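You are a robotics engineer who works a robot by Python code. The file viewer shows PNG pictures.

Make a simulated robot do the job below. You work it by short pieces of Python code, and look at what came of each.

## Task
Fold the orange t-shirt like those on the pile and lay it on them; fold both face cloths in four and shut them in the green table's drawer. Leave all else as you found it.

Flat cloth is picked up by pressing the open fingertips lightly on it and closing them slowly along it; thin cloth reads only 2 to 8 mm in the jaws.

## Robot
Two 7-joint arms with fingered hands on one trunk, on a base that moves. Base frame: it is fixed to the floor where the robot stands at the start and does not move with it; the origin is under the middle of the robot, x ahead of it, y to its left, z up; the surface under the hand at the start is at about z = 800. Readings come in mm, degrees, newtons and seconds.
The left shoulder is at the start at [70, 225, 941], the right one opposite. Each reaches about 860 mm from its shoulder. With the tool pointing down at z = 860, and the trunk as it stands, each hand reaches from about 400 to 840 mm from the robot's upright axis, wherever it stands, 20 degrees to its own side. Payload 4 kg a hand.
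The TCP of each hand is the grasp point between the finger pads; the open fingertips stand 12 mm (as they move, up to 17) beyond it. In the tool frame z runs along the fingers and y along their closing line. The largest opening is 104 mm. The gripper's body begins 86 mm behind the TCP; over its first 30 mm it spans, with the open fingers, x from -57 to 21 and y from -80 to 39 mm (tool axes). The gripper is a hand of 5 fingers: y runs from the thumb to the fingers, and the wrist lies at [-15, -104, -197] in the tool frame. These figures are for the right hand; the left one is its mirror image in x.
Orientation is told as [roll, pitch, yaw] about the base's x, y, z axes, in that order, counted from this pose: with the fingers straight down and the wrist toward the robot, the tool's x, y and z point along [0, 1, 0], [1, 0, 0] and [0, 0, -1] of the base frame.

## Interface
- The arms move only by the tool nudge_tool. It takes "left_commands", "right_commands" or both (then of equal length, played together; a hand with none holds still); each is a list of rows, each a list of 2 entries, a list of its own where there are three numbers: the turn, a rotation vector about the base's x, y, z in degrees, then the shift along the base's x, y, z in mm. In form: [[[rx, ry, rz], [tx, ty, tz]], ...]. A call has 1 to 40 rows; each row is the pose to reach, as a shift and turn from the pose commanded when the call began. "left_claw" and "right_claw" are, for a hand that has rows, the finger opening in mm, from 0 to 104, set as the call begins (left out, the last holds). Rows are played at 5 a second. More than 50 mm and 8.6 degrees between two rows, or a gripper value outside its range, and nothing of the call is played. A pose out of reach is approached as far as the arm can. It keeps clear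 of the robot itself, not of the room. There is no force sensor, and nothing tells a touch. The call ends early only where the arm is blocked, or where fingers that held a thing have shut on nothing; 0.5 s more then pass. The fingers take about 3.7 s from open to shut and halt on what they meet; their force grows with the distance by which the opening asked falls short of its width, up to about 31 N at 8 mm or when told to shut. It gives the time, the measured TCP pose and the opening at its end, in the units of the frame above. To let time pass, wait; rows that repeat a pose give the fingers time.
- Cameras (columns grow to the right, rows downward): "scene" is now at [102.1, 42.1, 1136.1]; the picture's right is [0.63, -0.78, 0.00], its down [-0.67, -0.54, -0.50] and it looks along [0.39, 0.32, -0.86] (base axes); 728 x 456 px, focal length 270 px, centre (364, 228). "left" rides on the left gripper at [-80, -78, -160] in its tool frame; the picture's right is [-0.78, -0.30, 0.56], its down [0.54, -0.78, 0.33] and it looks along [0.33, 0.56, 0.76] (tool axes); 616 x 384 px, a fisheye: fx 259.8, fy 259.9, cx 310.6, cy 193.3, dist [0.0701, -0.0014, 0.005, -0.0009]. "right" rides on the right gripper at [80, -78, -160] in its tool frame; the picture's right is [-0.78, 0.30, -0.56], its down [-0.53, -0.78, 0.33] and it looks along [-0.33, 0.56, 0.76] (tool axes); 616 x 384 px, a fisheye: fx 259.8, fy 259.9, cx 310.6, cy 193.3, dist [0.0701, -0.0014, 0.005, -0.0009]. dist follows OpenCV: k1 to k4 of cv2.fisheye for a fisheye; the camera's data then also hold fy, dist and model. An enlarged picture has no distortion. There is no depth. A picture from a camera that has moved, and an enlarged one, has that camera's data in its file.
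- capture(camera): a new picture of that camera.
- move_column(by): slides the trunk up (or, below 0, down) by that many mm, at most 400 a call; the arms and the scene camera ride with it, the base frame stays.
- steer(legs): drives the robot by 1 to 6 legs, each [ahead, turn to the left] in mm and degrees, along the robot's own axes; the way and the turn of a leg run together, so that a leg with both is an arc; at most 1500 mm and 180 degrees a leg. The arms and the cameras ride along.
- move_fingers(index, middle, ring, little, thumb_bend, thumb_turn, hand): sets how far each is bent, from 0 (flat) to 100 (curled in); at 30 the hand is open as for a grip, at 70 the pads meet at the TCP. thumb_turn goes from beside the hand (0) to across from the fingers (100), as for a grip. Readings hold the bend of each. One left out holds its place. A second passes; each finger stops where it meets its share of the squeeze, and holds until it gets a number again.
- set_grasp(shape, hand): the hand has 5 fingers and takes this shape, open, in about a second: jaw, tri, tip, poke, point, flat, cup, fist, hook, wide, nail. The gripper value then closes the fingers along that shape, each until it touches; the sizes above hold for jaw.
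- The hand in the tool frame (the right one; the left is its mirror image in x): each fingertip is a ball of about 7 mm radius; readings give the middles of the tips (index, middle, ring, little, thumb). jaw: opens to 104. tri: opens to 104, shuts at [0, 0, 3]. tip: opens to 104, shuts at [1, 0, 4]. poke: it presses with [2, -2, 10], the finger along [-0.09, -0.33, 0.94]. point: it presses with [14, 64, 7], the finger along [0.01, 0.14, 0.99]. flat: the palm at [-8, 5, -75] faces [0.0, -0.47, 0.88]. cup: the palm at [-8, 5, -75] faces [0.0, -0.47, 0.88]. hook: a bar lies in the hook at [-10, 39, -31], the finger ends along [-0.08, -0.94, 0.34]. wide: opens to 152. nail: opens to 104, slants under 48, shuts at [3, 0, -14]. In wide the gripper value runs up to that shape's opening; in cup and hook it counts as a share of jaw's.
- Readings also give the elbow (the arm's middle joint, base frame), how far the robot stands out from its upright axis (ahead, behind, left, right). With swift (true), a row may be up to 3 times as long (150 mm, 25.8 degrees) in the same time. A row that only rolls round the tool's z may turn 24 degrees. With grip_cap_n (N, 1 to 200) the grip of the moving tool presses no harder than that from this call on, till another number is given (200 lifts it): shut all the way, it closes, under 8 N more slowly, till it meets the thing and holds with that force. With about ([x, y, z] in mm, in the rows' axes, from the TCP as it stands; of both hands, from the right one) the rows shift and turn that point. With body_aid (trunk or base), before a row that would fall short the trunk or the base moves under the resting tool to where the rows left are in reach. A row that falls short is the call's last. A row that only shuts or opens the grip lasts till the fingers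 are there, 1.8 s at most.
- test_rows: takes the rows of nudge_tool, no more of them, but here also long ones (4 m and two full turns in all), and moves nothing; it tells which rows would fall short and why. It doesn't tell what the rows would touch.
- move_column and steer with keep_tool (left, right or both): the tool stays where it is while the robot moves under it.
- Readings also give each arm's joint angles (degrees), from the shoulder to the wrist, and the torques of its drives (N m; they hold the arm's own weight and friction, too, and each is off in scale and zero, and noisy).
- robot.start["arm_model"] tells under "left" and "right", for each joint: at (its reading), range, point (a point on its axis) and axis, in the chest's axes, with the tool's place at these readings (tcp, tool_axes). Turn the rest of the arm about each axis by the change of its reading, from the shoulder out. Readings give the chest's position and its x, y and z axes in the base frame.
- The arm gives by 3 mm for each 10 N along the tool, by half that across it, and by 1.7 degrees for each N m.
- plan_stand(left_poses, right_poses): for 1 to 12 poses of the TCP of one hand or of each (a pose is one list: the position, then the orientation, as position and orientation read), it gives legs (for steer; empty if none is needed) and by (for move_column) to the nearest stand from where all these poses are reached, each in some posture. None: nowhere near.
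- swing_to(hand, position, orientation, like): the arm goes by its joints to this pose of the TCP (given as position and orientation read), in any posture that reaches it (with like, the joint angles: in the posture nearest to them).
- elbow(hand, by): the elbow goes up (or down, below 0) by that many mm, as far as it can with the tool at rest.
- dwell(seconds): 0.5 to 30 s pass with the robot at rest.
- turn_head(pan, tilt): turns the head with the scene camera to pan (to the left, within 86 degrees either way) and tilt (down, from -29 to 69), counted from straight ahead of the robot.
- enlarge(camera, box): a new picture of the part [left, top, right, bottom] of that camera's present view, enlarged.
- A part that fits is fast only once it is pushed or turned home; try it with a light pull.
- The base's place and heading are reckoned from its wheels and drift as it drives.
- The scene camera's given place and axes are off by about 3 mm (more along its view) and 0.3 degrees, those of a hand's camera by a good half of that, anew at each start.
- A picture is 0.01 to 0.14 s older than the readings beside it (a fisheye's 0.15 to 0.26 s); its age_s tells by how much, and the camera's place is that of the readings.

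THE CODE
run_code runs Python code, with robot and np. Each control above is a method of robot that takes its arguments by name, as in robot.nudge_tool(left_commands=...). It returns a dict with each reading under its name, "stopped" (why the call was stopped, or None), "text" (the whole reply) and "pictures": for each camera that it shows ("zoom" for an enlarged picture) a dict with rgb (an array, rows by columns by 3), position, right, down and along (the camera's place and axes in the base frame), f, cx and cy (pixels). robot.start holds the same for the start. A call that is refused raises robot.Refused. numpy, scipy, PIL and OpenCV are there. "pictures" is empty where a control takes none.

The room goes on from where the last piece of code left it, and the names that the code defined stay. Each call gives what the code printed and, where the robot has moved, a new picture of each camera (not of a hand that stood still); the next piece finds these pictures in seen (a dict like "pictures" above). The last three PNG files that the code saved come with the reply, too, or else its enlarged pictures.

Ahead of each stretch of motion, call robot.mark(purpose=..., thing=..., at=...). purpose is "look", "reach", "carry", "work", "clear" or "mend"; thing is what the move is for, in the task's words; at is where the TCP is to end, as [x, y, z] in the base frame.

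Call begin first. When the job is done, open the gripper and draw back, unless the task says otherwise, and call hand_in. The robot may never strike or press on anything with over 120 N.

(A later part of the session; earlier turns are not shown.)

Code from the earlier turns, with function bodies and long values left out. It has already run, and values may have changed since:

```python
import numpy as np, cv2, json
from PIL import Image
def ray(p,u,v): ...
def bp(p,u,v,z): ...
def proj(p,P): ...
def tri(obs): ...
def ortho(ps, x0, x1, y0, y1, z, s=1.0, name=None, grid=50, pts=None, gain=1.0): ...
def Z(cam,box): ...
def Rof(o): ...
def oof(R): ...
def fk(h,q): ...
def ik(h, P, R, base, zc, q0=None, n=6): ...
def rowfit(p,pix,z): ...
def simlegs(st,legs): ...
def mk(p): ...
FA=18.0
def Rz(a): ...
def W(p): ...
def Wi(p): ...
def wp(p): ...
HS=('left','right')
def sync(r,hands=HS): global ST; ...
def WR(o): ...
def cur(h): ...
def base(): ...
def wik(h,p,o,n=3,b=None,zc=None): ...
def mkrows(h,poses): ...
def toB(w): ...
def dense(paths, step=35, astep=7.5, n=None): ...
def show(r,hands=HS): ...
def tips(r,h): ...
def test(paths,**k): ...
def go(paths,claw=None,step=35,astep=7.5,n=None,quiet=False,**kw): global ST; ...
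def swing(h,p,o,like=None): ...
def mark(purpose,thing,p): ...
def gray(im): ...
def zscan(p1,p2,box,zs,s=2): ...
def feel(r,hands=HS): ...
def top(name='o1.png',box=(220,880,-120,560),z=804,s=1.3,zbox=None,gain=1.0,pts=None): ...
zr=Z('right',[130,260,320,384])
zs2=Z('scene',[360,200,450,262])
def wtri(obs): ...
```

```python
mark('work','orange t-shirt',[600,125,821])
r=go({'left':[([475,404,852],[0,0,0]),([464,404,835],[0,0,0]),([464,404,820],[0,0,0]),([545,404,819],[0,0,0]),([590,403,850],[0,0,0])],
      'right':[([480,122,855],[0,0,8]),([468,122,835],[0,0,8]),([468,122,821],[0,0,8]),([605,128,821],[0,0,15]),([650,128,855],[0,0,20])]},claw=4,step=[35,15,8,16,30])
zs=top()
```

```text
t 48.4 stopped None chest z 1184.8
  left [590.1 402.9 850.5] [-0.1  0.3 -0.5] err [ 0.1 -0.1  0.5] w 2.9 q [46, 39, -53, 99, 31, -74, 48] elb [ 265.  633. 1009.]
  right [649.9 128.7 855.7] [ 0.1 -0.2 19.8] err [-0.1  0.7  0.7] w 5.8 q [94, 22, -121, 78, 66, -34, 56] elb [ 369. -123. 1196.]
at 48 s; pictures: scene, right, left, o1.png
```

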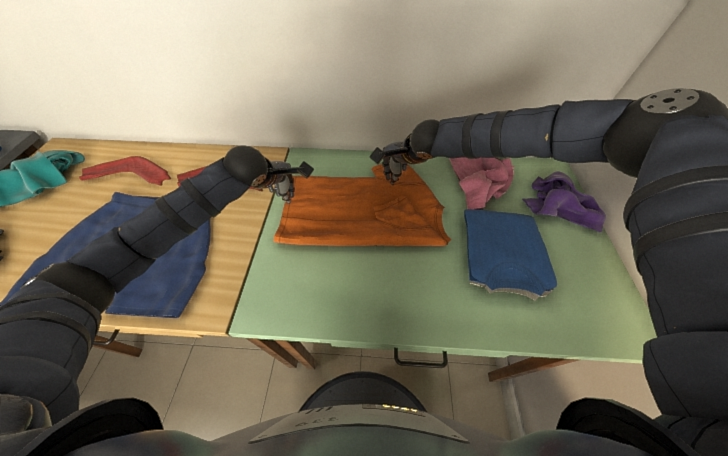

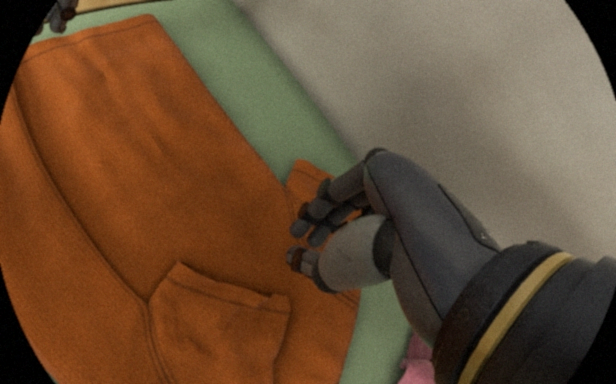

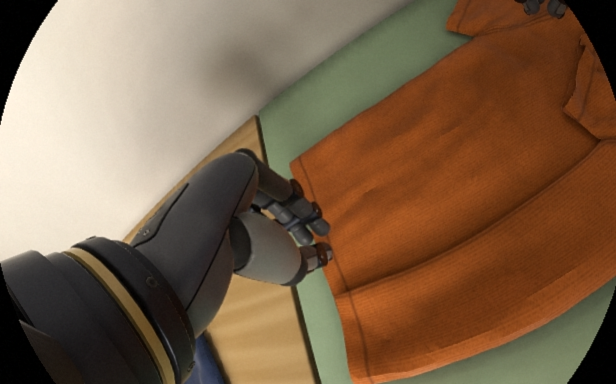

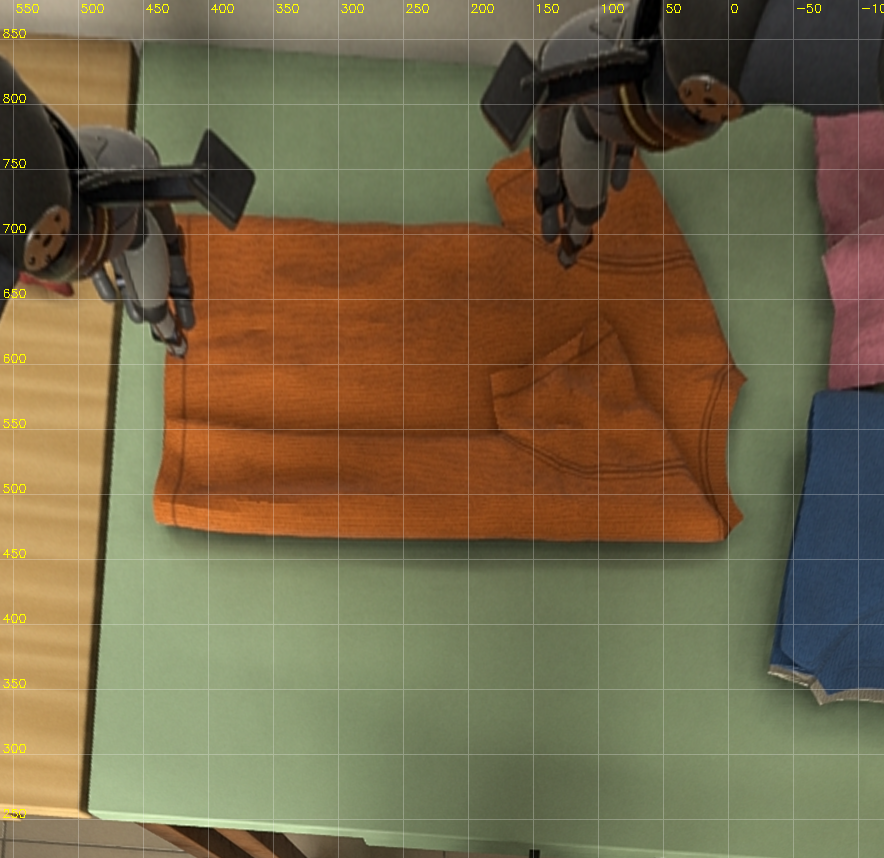

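```python
ortho(wp(seen['left']),400,880,50,500,804,s=1.8,name='o1.png')
ortho(wp(seen['right']),400,880,-50,450,804,s=1.8,name='o2.png')
zs3=Z('scene',[262,165,462,265])
Image.fromarray(zs3['rgb']).save('o3.png')
```

```text
at 48 s; pictures: o1.png, o2.png, o3.png
```

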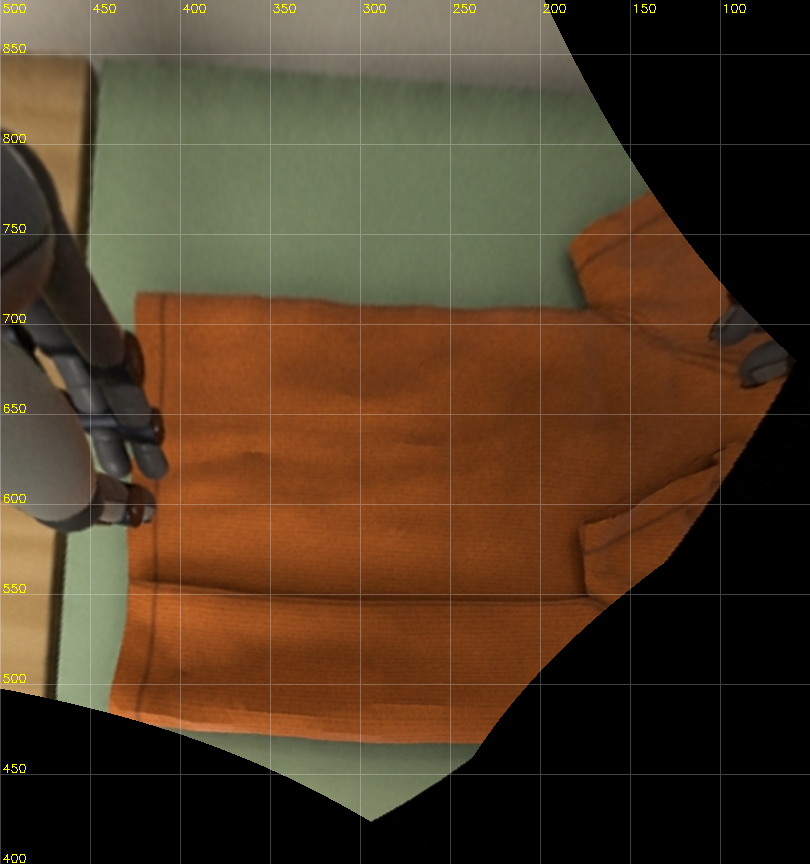

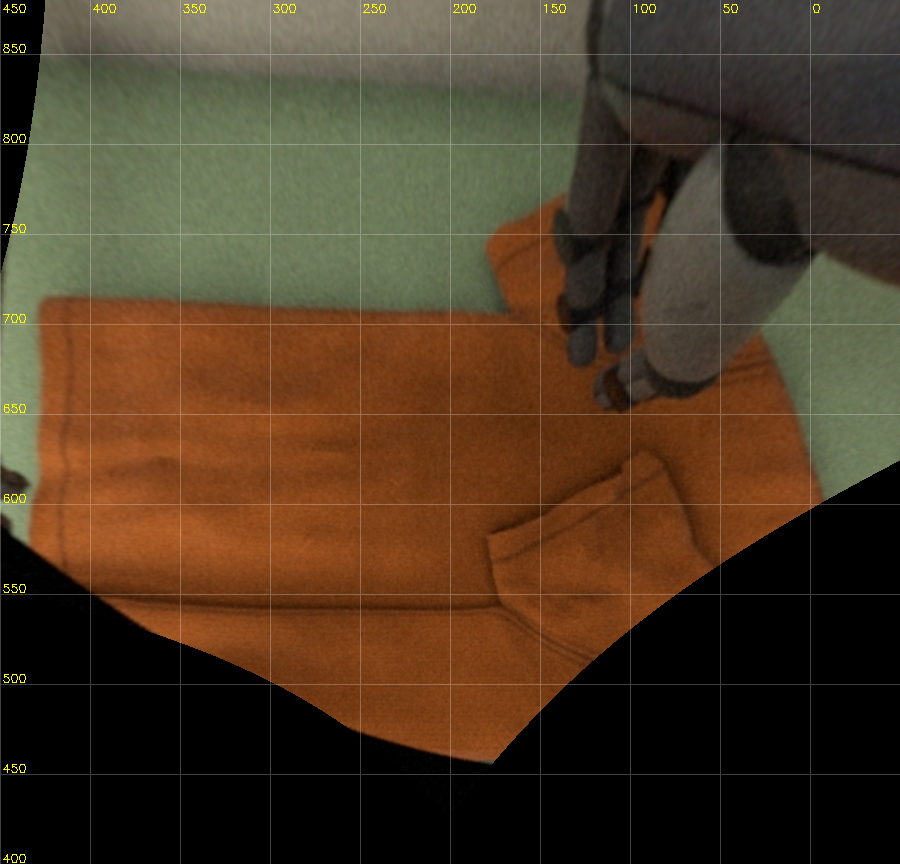

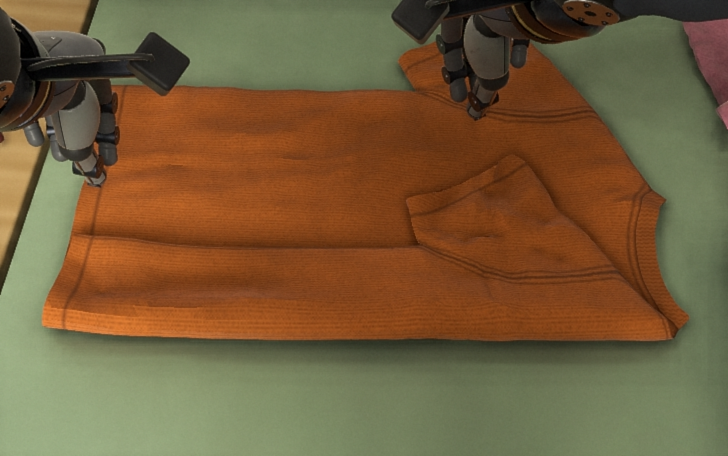

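```python
PL=[694,400];PR=[753,129]
pth={'left':[([680,400,848],[0,0,0]),(PL+[835],[0,0,0])],'right':[([740,128,850],[0,0,24]),(PR+[835],[0,0,25])]}
t=test({'left':pth['left']+[(PL+[811],[0,0,0])],'right':pth['right']+[(PR+[811],[0,0,25])]})
mark('reach','orange t-shirt',PR+[811])
r=go(pth,claw=32,step=[22,8])
ortho(wp(seen['left']),600,880,200,500,804,s=2.5,name='o1.png',pts=tips(r,'left'))
ortho(wp(seen['right']),600,880,0,300,804,s=2.5,name='o2.png',pts=tips(r,'right'))
```

```text
5 rows: every row is in reach
left fingertips at the last pose, as now bent (base frame): [[547.0, 592.0, 807.0], [542.0, 608.0, 807.0], [537.0, 624.0, 811.0], [535.0, 639.0, 823.0], [527.0, 592.0, 808.0]]
right fingertips at the last pose, as now bent (base frame): [[679.0, 366.0, 807.0], [690.0, 353.0, 807.0], [702.0, 341.0, 811.0], [713.0, 331.0, 823.0], [669.0, 348.0, 808.0]]
t 50.5 stopped None chest z 1184.4
  left [694.6 399.6 834.7] [-0.1  0.3 -0.5] err [ 0.6 -0.4 -0.3] w 30.2 q [55, 26, -54, 69, 34, -64, 36] elb [ 320.  567. 1020.]
  right [752.7 128.4 834.9] [ 0.3 -0.2 24.7] err [-0.3 -0.6 -0.1] w 32.0 q [79, 6, -104, 29, 101, -36, -3] elb [ 381.  -27. 1118.]
at 51 s; pictures: scene, right, left, o1.png, o2.png
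```

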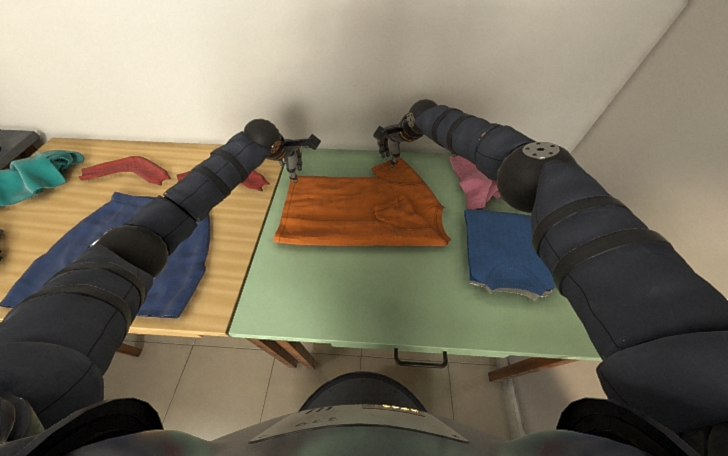

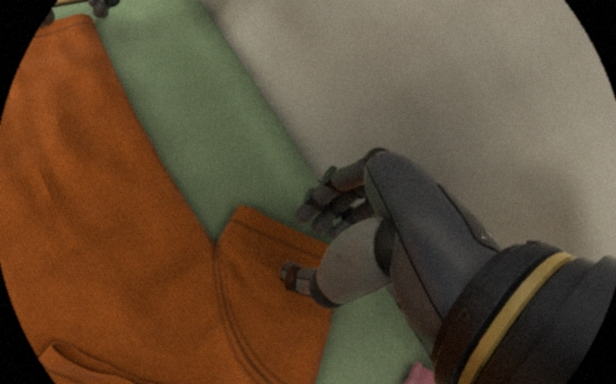

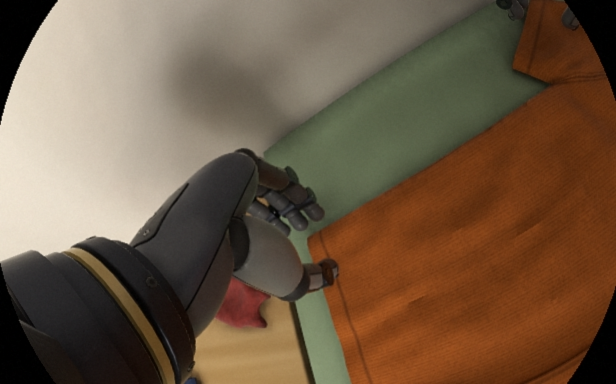

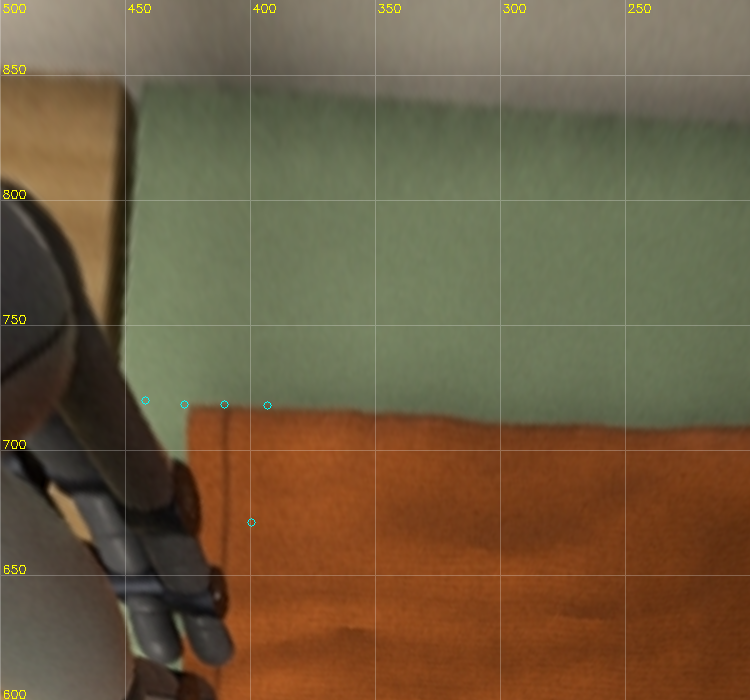

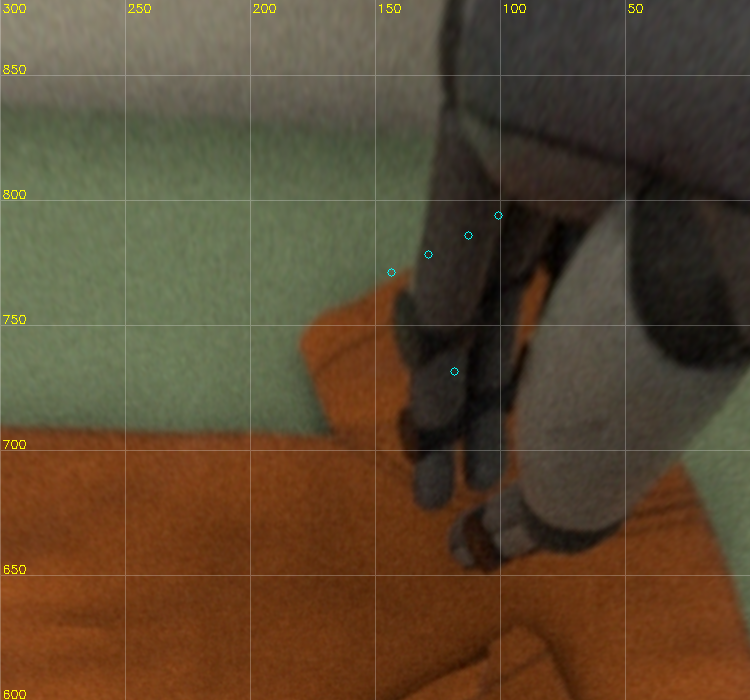

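```python
dR=Rz(25)@[1,0,0]
pl=np.array([691,400,811.]);pr=np.array([750,128,811.])
r=go({'left':[(pl+[0,0,8],[0,0,0]),(pl,[0,0,0])],'right':[(pr+[0,0,8],[0,0,25]),(pr,[0,0,25])]},step=[10,4],quiet=True);feel(r)
mark('work','orange t-shirt',[600,400,828])
r=go({'left':[(pl-[14,0,0],[0,0,0])]*2,'right':[(pr-14*dR,[0,0,25])]*2},claw=0,n=[5,3],quiet=True)
r=go({'left':[([674,400,828],[0,0,0]),([662,400,842],[0,-5,0])],'right':[([730,121,842],[0,0,22]),([700,120,876],[0,-5,15])]},step=18)
zs=top()
```

```text
left cmd z 811.0 z 813.1 o [-0.1, 0.1, 17.5] w 30.2 tq [16.85, 1.93, 5.68, 3.34, -0.24, 0.37, 0.15] tipz [808.7, 809.0, 812.7, 824.6, 810.5]
right cmd z 811.0 z 813.9 o [0.2, -0.4, 42.7] w 32.4 tq [18.08, -0.52, 1.97, -0.25, 0.0, 0.45, -0.13] tipz [810.3, 811.9, 814.0, 826.0, 811.2]
t 55.6 stopped None chest z 1186.2
  left [662.5 399.7 842.2] [-0.2 -4.6 -0.4] err [ 0.5 -0.3  0.2] w 0.0 q [50, 32, -54, 83, 28, -64, 44] elb [ 292.  599. 1009.]
  right [700.1 119.3 875.8] [-0.  -5.1 15.1] err [ 0.1 -0.7 -0.2] w 0.0 q [93, 20, -120, 70, 65, -32, 57] elb [ 373. -111. 1194.]
at 56 s; pictures: scene, right, left, o1.png
```

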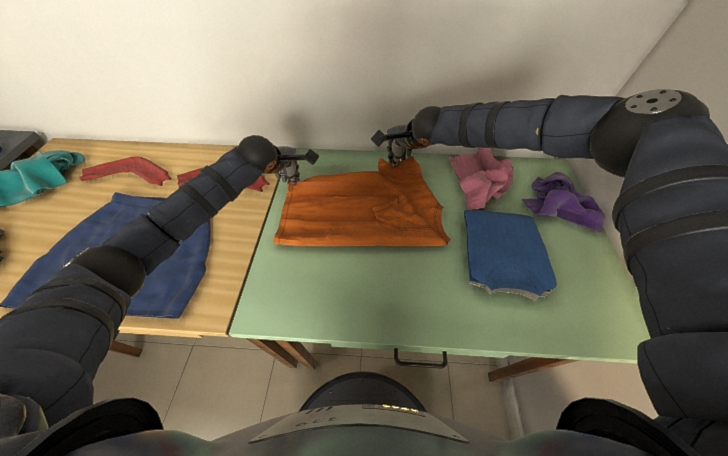

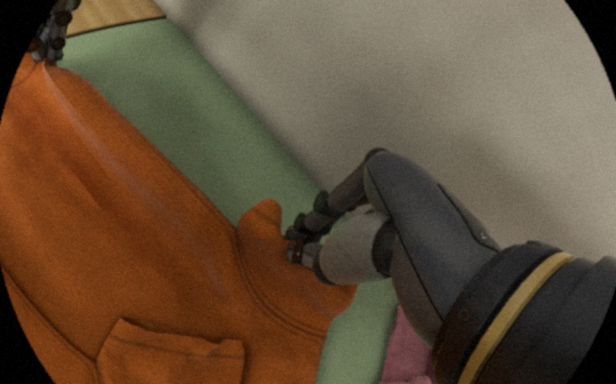

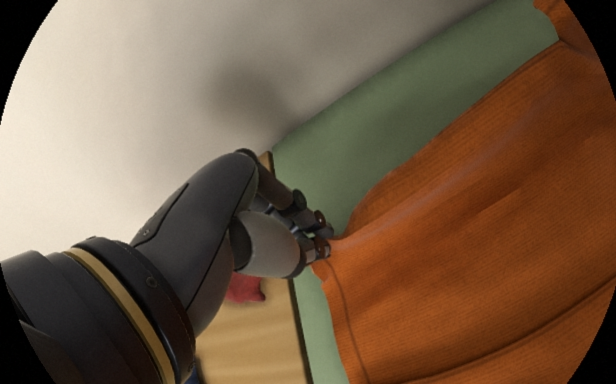

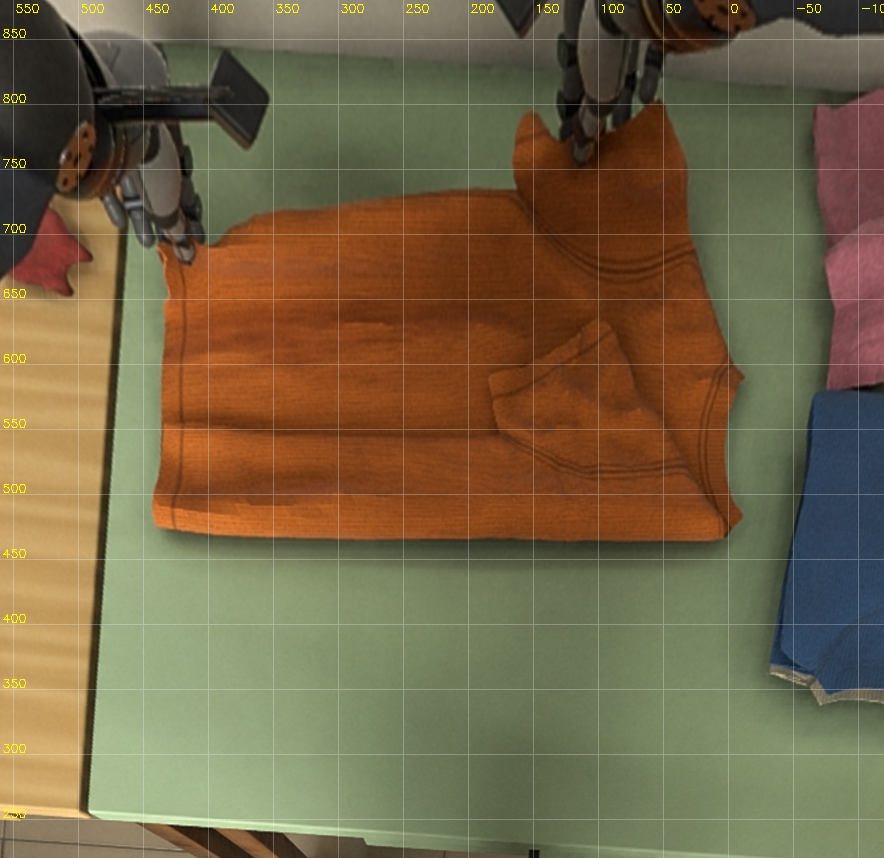

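```python
pth={'left':[([642,400,852],[0,-12,0]),([618,400,845],[0,-24,0]),([595,400,826],[0,-33,0])],
     'right':[([648,120,902],[0,-12,3]),([585,120,890],[0,-24,-10]),([529,120,832],[0,-33,-20])]}
t=test(pth,step=22,astep=5)
r=go(pth,step=22,astep=5)
zs=top()
```

```text
11 rows: every row is in reach
left fingertips at the last pose, as now bent (base frame): [[450.0, 559.0, 824.0], [443.0, 578.0, 824.0], [433.0, 590.0, 825.0], [425.0, 603.0, 837.0], [439.0, 564.0, 819.0]]
right fingertips at the last pose, as now bent (base frame): [[471.0, 284.0, 831.0], [472.0, 270.0, 830.0], [465.0, 249.0, 832.0], [459.0, 235.0, 843.0], [462.0, 278.0, 824.0]]
t 58.3 stopped None chest z 1184.7
  left [595.2 400.4 825.6] [ -0.  -33.   -0.5] err [ 0.2  0.4 -0.4] w 0.0 q [24, 40, -51, 105, -20, -51, 73] elb [185. 639. 951.]
  right [528.2 120.3 831.9] [  0.3 -33.4 -20.2] err [-0.8  0.3 -0.1] w 0.0 q [77, 16, -123, 106, 8, -104, 130] elb [ 368.  -90. 1102.]
at 58 s; pictures: scene, right, left, o1.png
```

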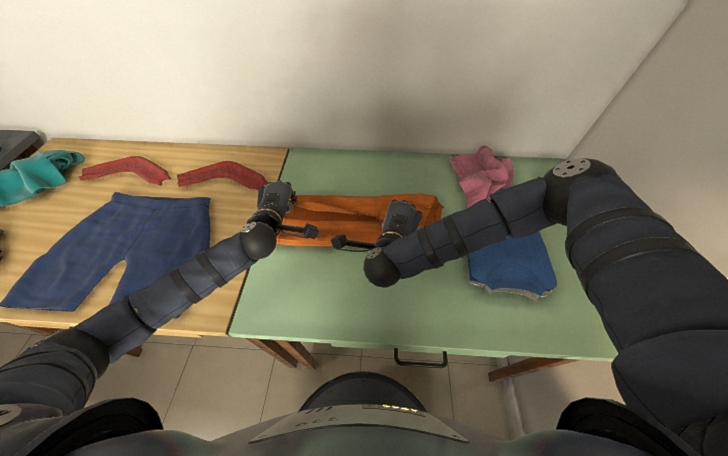

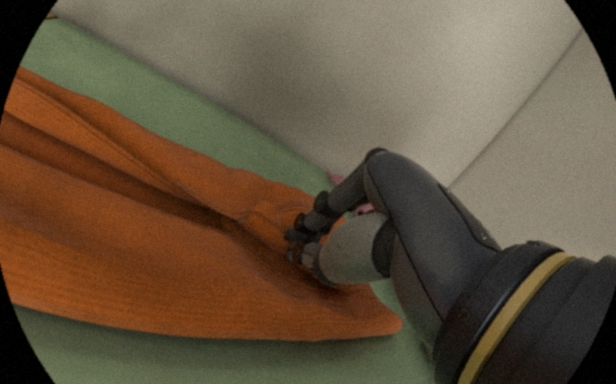

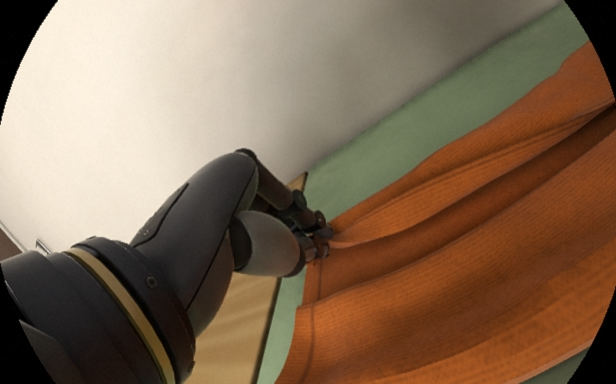

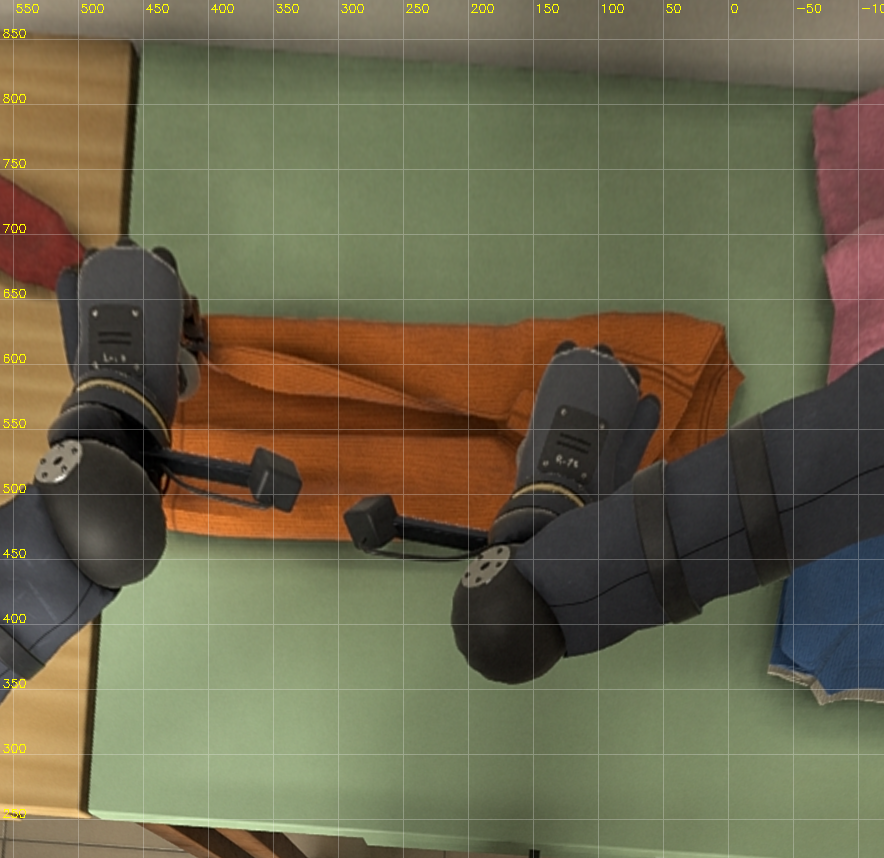

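```python
mark('clear','orange t-shirt',[450,125,880])
pth={'left':[([595,400,829],[0,-28,0]),([601,400,832],[0,0,0]),([600,400,829],[0,15,0]),([528,400,828],[0,15,0]),([490,405,880],[0,10,0])],
     'right':[([529,120,835],[0,-28,-20]),([541,118,839],[0,0,-15]),([543,118,834],[0,15,-12]),([460,126,835],[0,15,-12]),([430,110,885],[0,10,-5])]}
r=go(pth,claw=26,n=[2,4,2,5,2],step=30)
zs=top()
Image.fromarray(Z('scene',[262,165,462,265])['rgb']).save('o2.png')
```

```text
t 62.3 stopped None chest z 1184.6
  left [490.6 405.2 879.4] [-0.1 10.1 -0.4] err [ 0.6  0.2 -0.6] w 27.4 q [44, 46, -51, 116, 41, -89, 54] elb [ 242.  664. 1020.]
  right [430.4 110.  885. ] [ 0.   9.7 -5.4] err [ 0.4 -0.   0. ] w 28.1 q [92, 37, -109, 125, 52, -78, 101] elb [ 332. -195. 1185.]
at 62 s; pictures: scene, right, left, o1.png, o2.png
```

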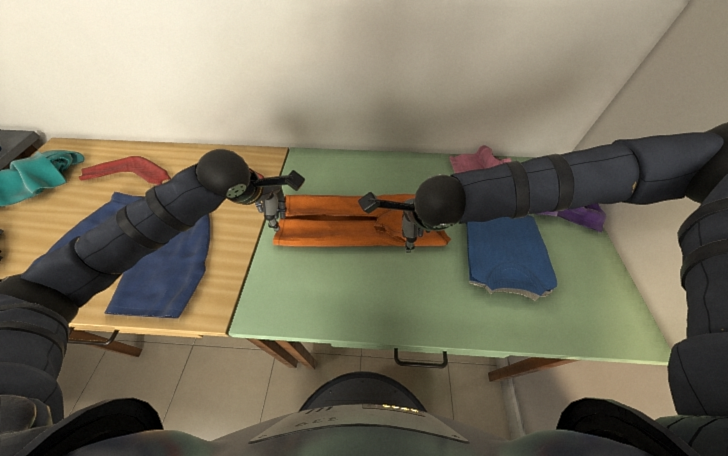

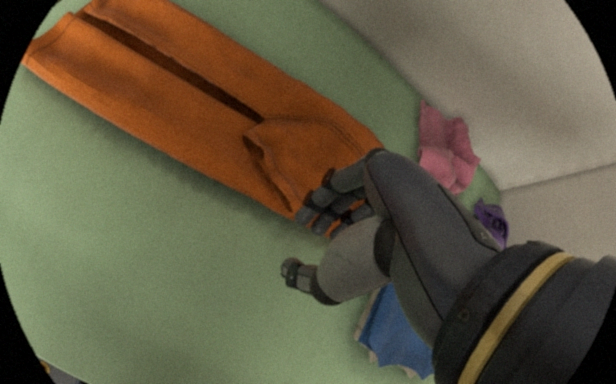

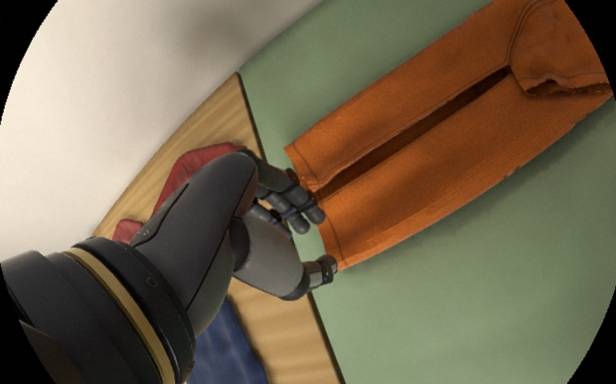

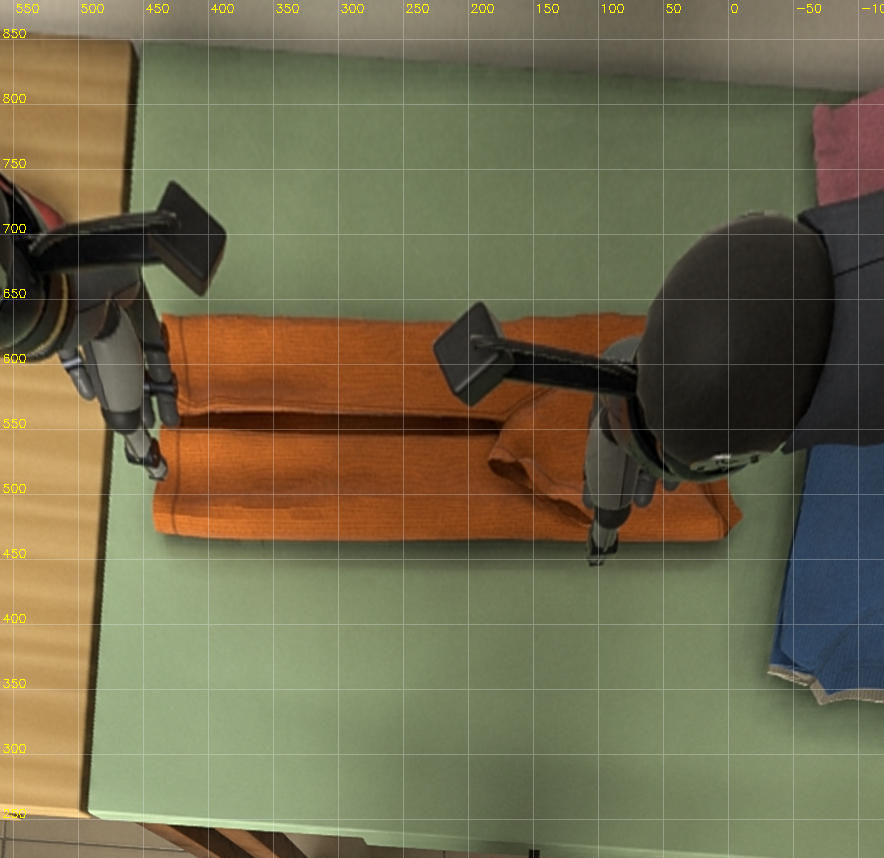

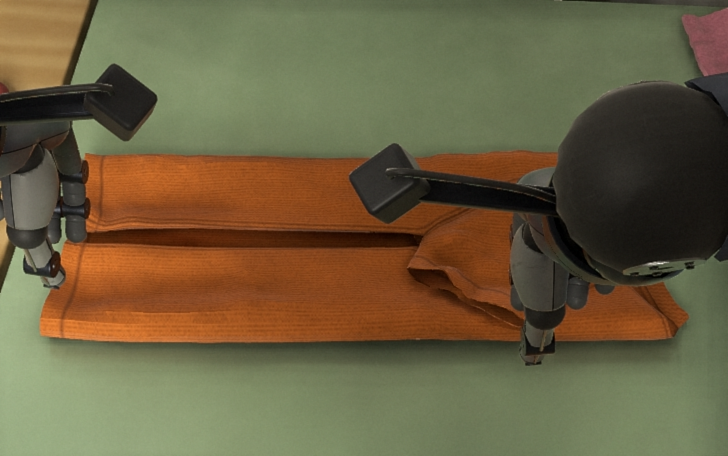

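```python
def stand(a,b,hd):
    p=W([a,b,0]);return (p[0],p[1],FA+hd)
for st in [(-9,215,-0.5),(-9,215,-12),(45,212,-10),(45,212,-20)]:
    print('stand',st)
    for h,p,o in [('right',[497,405,812],[0,0,90]),('right',[497,220,975],[0,0,90]),('right',[497,40,835],[0,-30,90]),
                  ('left',[597,405,812],[0,0,-90]),('left',[597,220,975],[0,0,-90]),('left',[597,40,835],[0,15,-90]),('left',[545,190,820],[0,-35,-90])]:
        print('  ',h,p,o,wik(h,p,o,n=2,b=stand(*st)))
for st in [(45,212,-35),(45,212,-45),(60,150,-35),(20,100,-30)]:
    print('stand',st)
    for h,p,o in [('left',[350,-110,1080],[0,0,-8]),('left',[545,-140,860],[0,35,-8])]:
        print('  ',h,p,o,wik(h,p,o,n=3,b=stand(*st)))
```

```text
stand (-9, 215, -0.5)
   right [497, 405, 812] [0, 0, 90] ([62, -5, -78, 59, 79, -55, -35], 0.0, [350.0, 36.0, 1035.0])
   right [497, 220, 975] [0, 0, 90] ([65, 22, -57, 93, 85, -80, -29], 0.0, [346.0, -123.0, 1064.0])
   right [497, 40, 835] [0, -30, 90] ([74, 51, -107, 77, -12, 55, 67], 0.0, [270.0, -256.0, 1116.0])
   left [597, 405, 812] [0, 0, -90] ([59, 32, -60, 57, 98, -75, -77], 0.0, [316.0, 598.0, 1043.0])
   left [597, 220, 975] [0, 0, -90] ([78, 18, -70, 65, 100, -74, -48], 0.0, [377.0, 523.0, 1126.0])
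   left [597, 40, 835] [0, 15, -90] ([76, -23, -90, 17, 99, -63, -55], 20.5, [349.0, 289.0, 1114.0])
   left [545, 190, 820] [0, -35, -90] ([43, 19, -50, 64, 115, -60, -85], 0.0, [288.0, 533.0, 961.0])
stand (-9, 215, -12)
   right [497, 405, 812] [0, 0, 90] ([67, -23, -90, 40, 97, -52, -49], 3.0, [310.0, 67.0, 1070.0])
   right [497, 220, 975] [0, 0, 90] ([76, 9, -72, 80, 95, -72, -37], 0.0, [319.0, -119.0, 1111.0])
   right [497, 40, 835] [0, -30, 90] ([54, 31, -65, 64, 129, -71, -93], 0.0, [216.0, -219.0, 1017.0])
   left [597, 405, 812] [0, 0, -90] ([48, 51, -51, 72, 100, -71, -72], 0.0, [326.0, 624.0, 1044.0])
   left [597, 220, 975] [0, 0, -90] ([75, 38, -67, 80, 99, -72, -41], 0.0, [403.0, 549.0, 1120.0])
   left [597, 40, 835] [0, 15, -90] ([70, -3, -71, 38, 77, -70, -42], 0.0, [403.0, 318.0, 1081.0])
   left [545, 190, 820] [0, -35, -90] ([33, 35, -43, 77, 118, -54, -82], 0.0, [304.0, 561.0, 961.0])
stand (45, 212, -10)
   right [497, 405, 812] [0, 0, 90] ([59, -14, -82, 61, 75, -56, -32], 0.0, [360.0, 30.0, 1026.0])
   right [497, 220, 975] [0, 0, 90] ([72, 16, -69, 96, 89, -73, -26], 0.0, [366.0, -145.0, 1089.0])
   right [497, 40, 835] [0, -30, 90] ([39, 38, -50, 82, 119, -70, -85], 0.0, [217.0, -242.0, 983.0])
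   left [597, 405, 812] [0, 0, -90] ([42, 55, -50, 85, 99, -68, -67], 0.0, [340.0, 655.0, 1043.0])
   left [597, 220, 975] [0, 0, -90] ([74, 41, -69, 93, 97, -69, -33], 0.0, [437.0, 576.0, 1118.0])
   left [597, 40, 835] [0, 15, -90] ([67, 1, -74, 57, 74, -70, -29], 0.0, [453.0, 356.0, 1063.0])
   left [545, 190, 820] [0, -35, -90] ([27, 37, -42, 89, 113, -50, -78], 0.0, [319.0, 583.0, 949.0])
stand (45, 212, -20)
   right [497, 405, 812] [0, 0, 90] ([62, -23, -90, 56, 84, -52, -38], 17.9, [330.0, 25.0, 1046.0])
   right [497, 220, 975] [0, 0, 90] ([80, 4, -79, 85, 98, -67, -33], 0.0, [339.0, -138.0, 1129.0])
   right [497, 40, 835] [0, -30, 90] ([69, 29, -98, 71, -26, 59, 77], 0.0, [246.0, -252.0, 1076.0])
   left [597, 405, 812] [0, 0, -90] ([18, 67, -29, 92, 102, -64, -67], 0.0, [345.0, 662.0, 1060.0])
   left [597, 220, 975] [0, 0, -90] ([69, 57, -64, 103, 98, -67, -30], 0.0, [452.0, 586.0, 1121.0])
   left [597, 40, 835] [0, 15, -90] ([60, 16, -63, 72, 66, -76, -23], 0.0, [479.0, 370.0, 1031.0])
   left [545, 190, 820] [0, -35, -90] ([22, 55, -47, 97, 132, -37, -88], 0.0, [361.0, 613.0, 1002.0])
stand (45, 212, -35)
   left [350, -110, 1080] [0, 0, -8] ([126, -6, -104, 99, 93, -91, 126], 0.0, [421.0, 160.0, 1371.0])
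   left [545, -140, 860] [0, 35, -8] ([75, 3, -80, 47, 71, -86, 70], 0.0, [493.0, 170.0, 1105.0])
stand (45, 212, -45)
   left [350, -110, 1080] [0, 0, -8] ([24, -23, -38, 119, -51, -115, 39], 110.6, [252.0, 125.0, 919.0])
   left [545, -140, 860] [0, 35, -8] ([64, 18, -59, 65, 56, -97, 75], 0.0, [519.0, 175.0, 1053.0])
stand (60, 150, -35)
   left [350, -110, 1080] [0, 0, -8] ([131, 0, -103, 113, 97, -89, 134], 0.0, [440.0, 132.0, 1398.0])
   left [545, -140, 860] [0, 35, -8] ([69, 16, -74, 71, 66, -92, 78], 0.0, [536.0, 179.0, 1075.0])
stand (20, 100, -30)
   left [350, -110, 1080] [0, 0, -8] ([130, 7, -104, 120, 93, -88, 130], 0.0, [423.0, 149.0, 1395.0])
   left [545, -140, 860] [0, 35, -8] ([74, 17, -82, 68, 73, -87, 72], 0.0, [501.0, 173.0, 1101.0])
at 62 s; pictures: none, as the robot has not moved
```

```python
mark('reach','orange t-shirt',[492,404,850])
r=robot.steer(legs=[[55,-7]]);sync(r);show(r);print(Wi(r['chest position']),r['robot x, y, heading'])
app={'left':[([585,404,885],[0,0,-60]),([602,404,845],[0,0,-90])],'right':[([475,250,900],[0,0,55]),([492,404,845],[0,0,90])]}
fold={'left':[([602,404,811],[0,0,-90]),([602,340,915],[0,0,-90]),([602,220,965],[0,0,-90]),([602,100,920],[0,10,-90]),([602,40,840],[0,25,-90])],
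      'right':[([492,404,811],[0,0,90]),([492,340,915],[0,0,90]),([492,220,965],[0,0,90]),([492,100,920],[0,-10,90]),([492,40,840],[0,-25,90])]}
t=test({h:app[h]+fold[h] for h in HS},step=48,astep=8.4)
```

```text
t 63.9 stopped None chest z 1184.6
  left [563.6 339.6 880.3] [-0.1 10.1 -7.4] err [0. 0. 0.] w 27.4 q [44, 46, -51, 116, 42, -90, 54] elb [ 349.  626. 1020.]
  right [467.3  53.6 885.7] [  0.    9.7 -12.4] err [0. 0. 0.] w 28.1 q [91, 37, -109, 125, 52, -78, 101] elb [ 334. -238. 1185.]
[  43.8962138   212.11707242 1184.6       ] [-22.0, 217.1, 10.3]
27 rows: every row is in reach
left fingertips at the last pose, as now bent (base frame): [[560.0, 207.0, 828.0], [577.0, 212.0, 827.0], [592.0, 215.0, 830.0], [610.0, 212.0, 841.0], [555.0, 243.0, 846.0]]
right fingertips at the last pose, as now bent (base frame): [[445.0, 208.0, 845.0], [461.0, 212.0, 844.0], [476.0, 216.0, 848.0], [493.0, 218.0, 860.0], [462.0, 173.0, 828.0]]
at 64 s; pictures: scene, right, left
```

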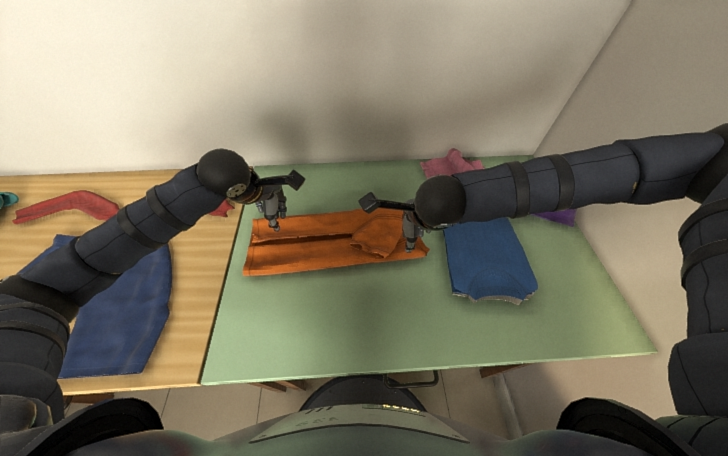

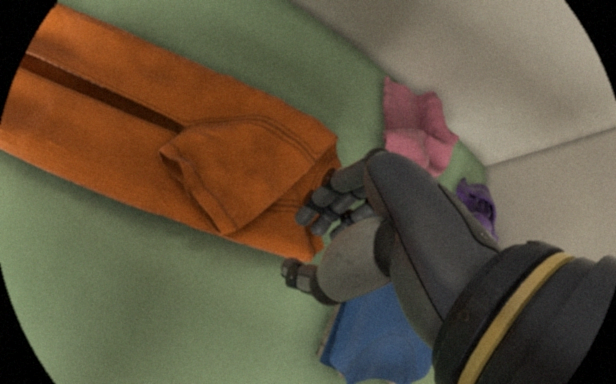

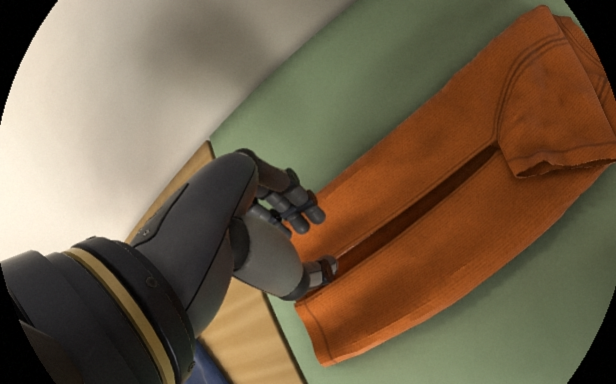

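```python
r=go(app,claw=36,step=40,astep=8)
ortho(wp(seen['left']),420,700,200,500,808,s=2.5,name='o1.png',pts=tips(r,'left'))
ortho(wp(seen['right']),420,700,200,500,808,s=2.5,name='o2.png',pts=tips(r,'right'))
```

```text
t 67.7 stopped None chest z 1184.5
  left [603.  404.1 844.2] [ -0.1  -0.2 -90. ] err [ 1.   0.1 -0.8] w 36.4 q [45, 51, -48, 84, 97, -74, -64] elb [ 340.  650. 1041.]
  right [493.  403.4 844.6] [-0.1  0.1 90.1] err [ 1.  -0.6 -0.4] w 36.7 q [76, -10, -99, 69, 93, -44, -23] elb [ 404.   13. 1104.]
at 68 s; pictures: scene, right, left, o1.png, o2.png
```

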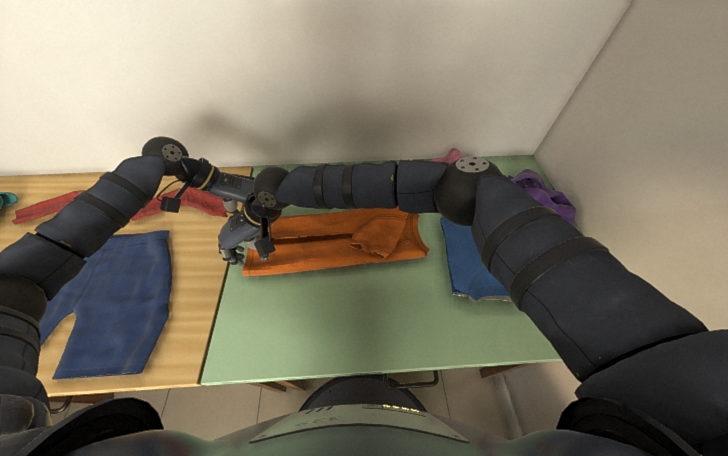

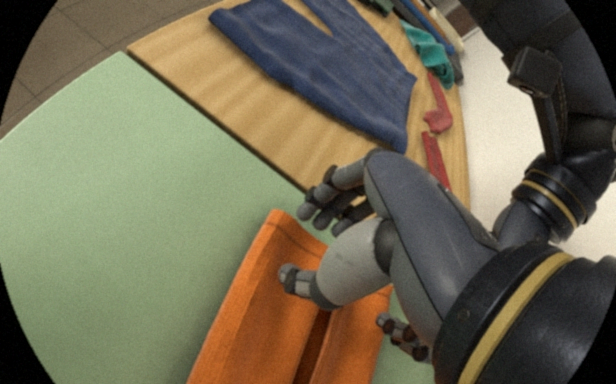

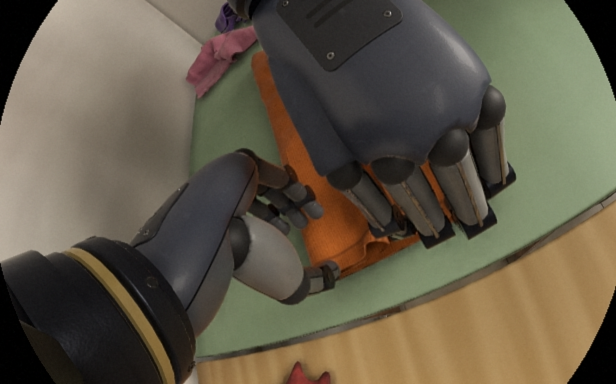

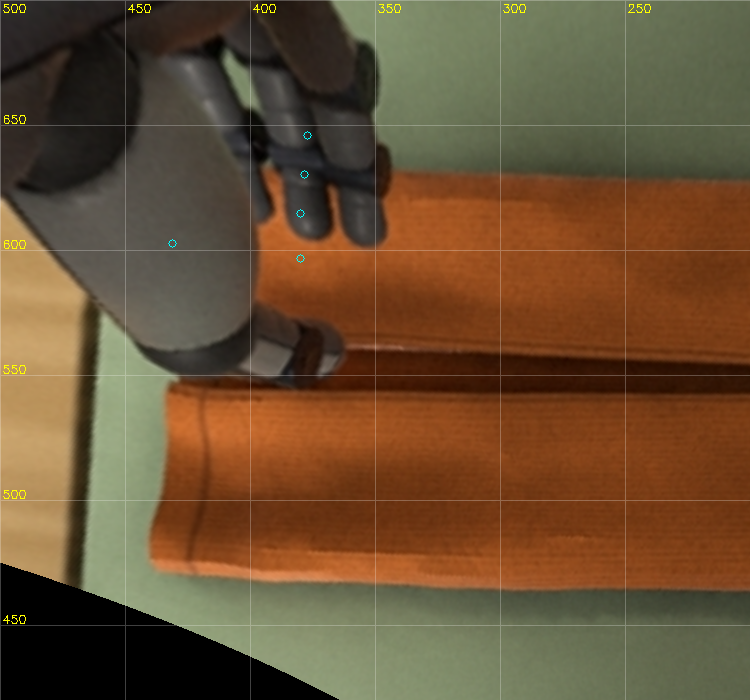

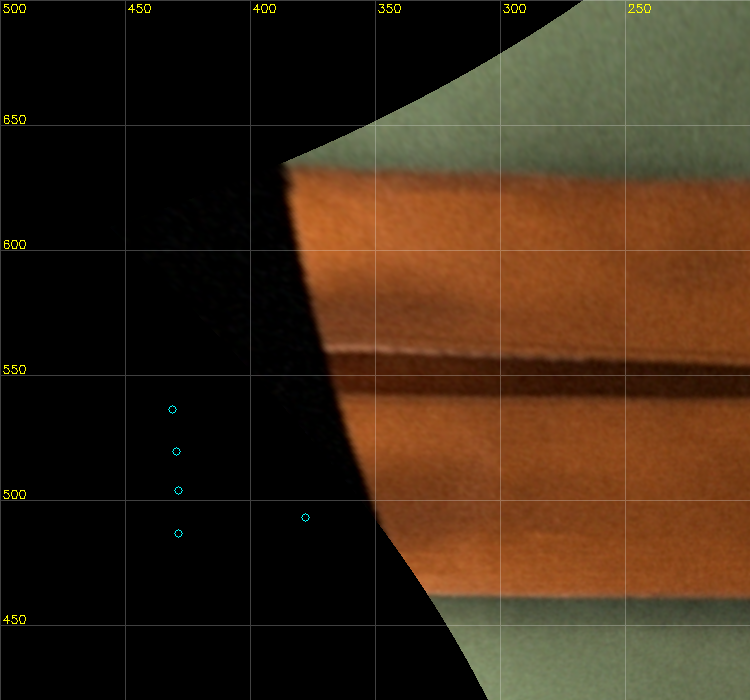

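```python
ortho(wp(seen['left']),420,700,250,500,808,s=2.5,name='o1.png',pts=tips(r,'left'))
ortho(wp(seen['right']),420,700,250,500,808,s=2.5,name='o2.png',pts=tips(r,'right'))
zs=top('o3.png',box=(380,760,-180,480),z=810)
```

```text
at 68 s; pictures: o1.png, o2.png, o3.png
```

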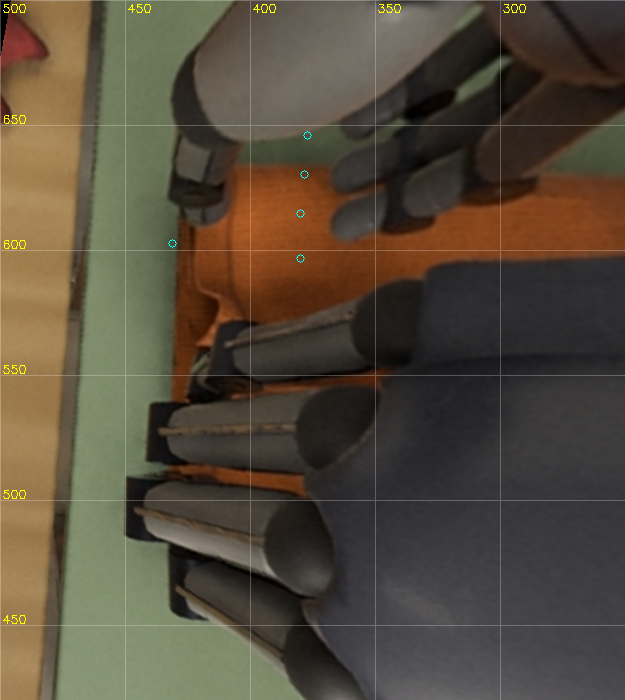

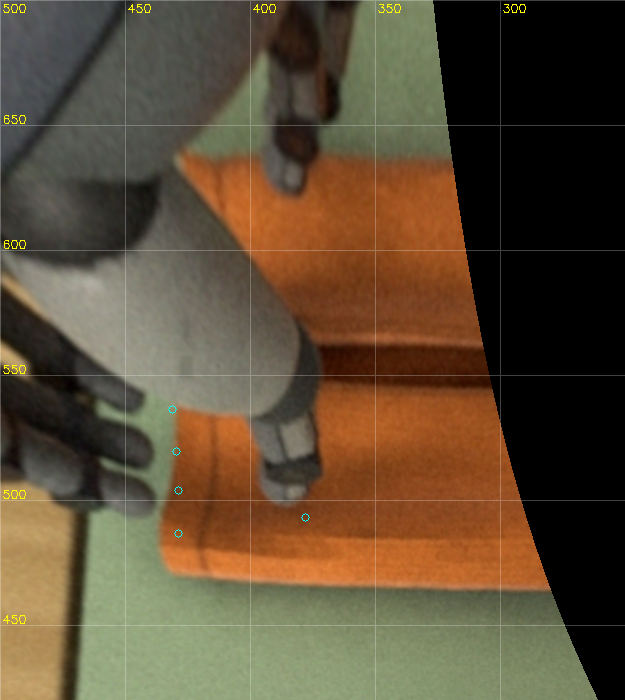

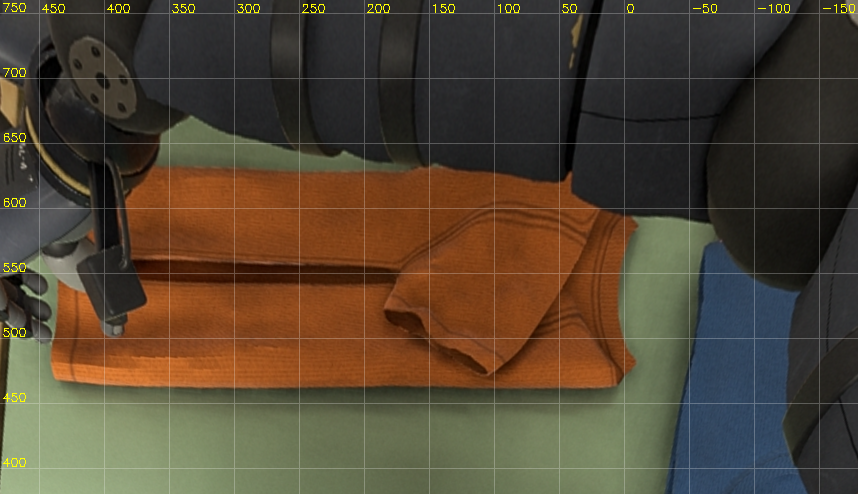

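```python
OL=[0,0,-90];OR=[0,0,90]
pl=np.array([602,398,812.]);pr=np.array([493,399,812.])
r=go({'left':[(pl+[0,0,12],OL),(pl,OL)],'right':[(pr+[0,0,12],OR),(pr,OR)]},step=[12,5],quiet=True);feel(r)
mark('work','orange t-shirt',[493,40,840])
r=go({'left':[(pl-[0,16,0],OL)]*2,'right':[(pr-[0,16,0],OR)]*2},claw=0,n=[6,3],quiet=True);feel(r)
r=go({'left':[([602,378,840],OL),([601,355,890],OL)],'right':[([493,379,840],OR),([492,356,890],OR)]},step=20)
zs=top('o3.png',box=(380,760,-180,480),z=810)
```

```text
left cmd z 812.0 z 814.8 o [0.2, -0.3, -71.9] w 34.9 tq [11.49, 6.57, 5.44, 2.25, -0.02, 0.2, 0.19] tipz [810.7, 811.3, 814.2, 827.0, 812.4]
right cmd z 812.0 z 815.2 o [-0.2, -0.1, 108.0] w 36.7 tq [12.04, -2.38, 3.22, 1.66, -0.11, 0.2, -0.16] tipz [810.6, 811.2, 814.9, 827.8, 812.2]
left cmd z 812.0 z 815.0 o [0.1, -0.3, -72.0] w 0.0 tq [11.84, 6.36, 6.04, 1.83, 0.02, 0.34, 0.1] tipz [810.5, 810.3, 815.0, 826.4, 812.1]
right cmd z 812.0 z 816.3 o [-0.2, -0.2, 108.1] w 0.0 tq [12.1, -1.31, 2.79, 1.23, -0.07, -0.2, -0.25] tipz [811.1, 812.5, 815.6, 828.0, 812.5]
t 73.0 stopped None chest z 1185.4
  left [602.2 355.1 889.2] [  0.    0.2 -90. ] err [ 1.2  0.1 -0.8] w 0.0 q [50, 48, -48, 89, 93, -76, -54] elb [ 362.  632. 1047.]
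  right [493.4 355.3 889.3] [-0.1  0.1 90.1] err [ 1.4 -0.7 -0.7] w 0.0 q [76, 0, -90, 81, 88, -52, -20] elb [ 405.  -41. 1104.]
at 73 s; pictures: scene, right, left, o3.png
```

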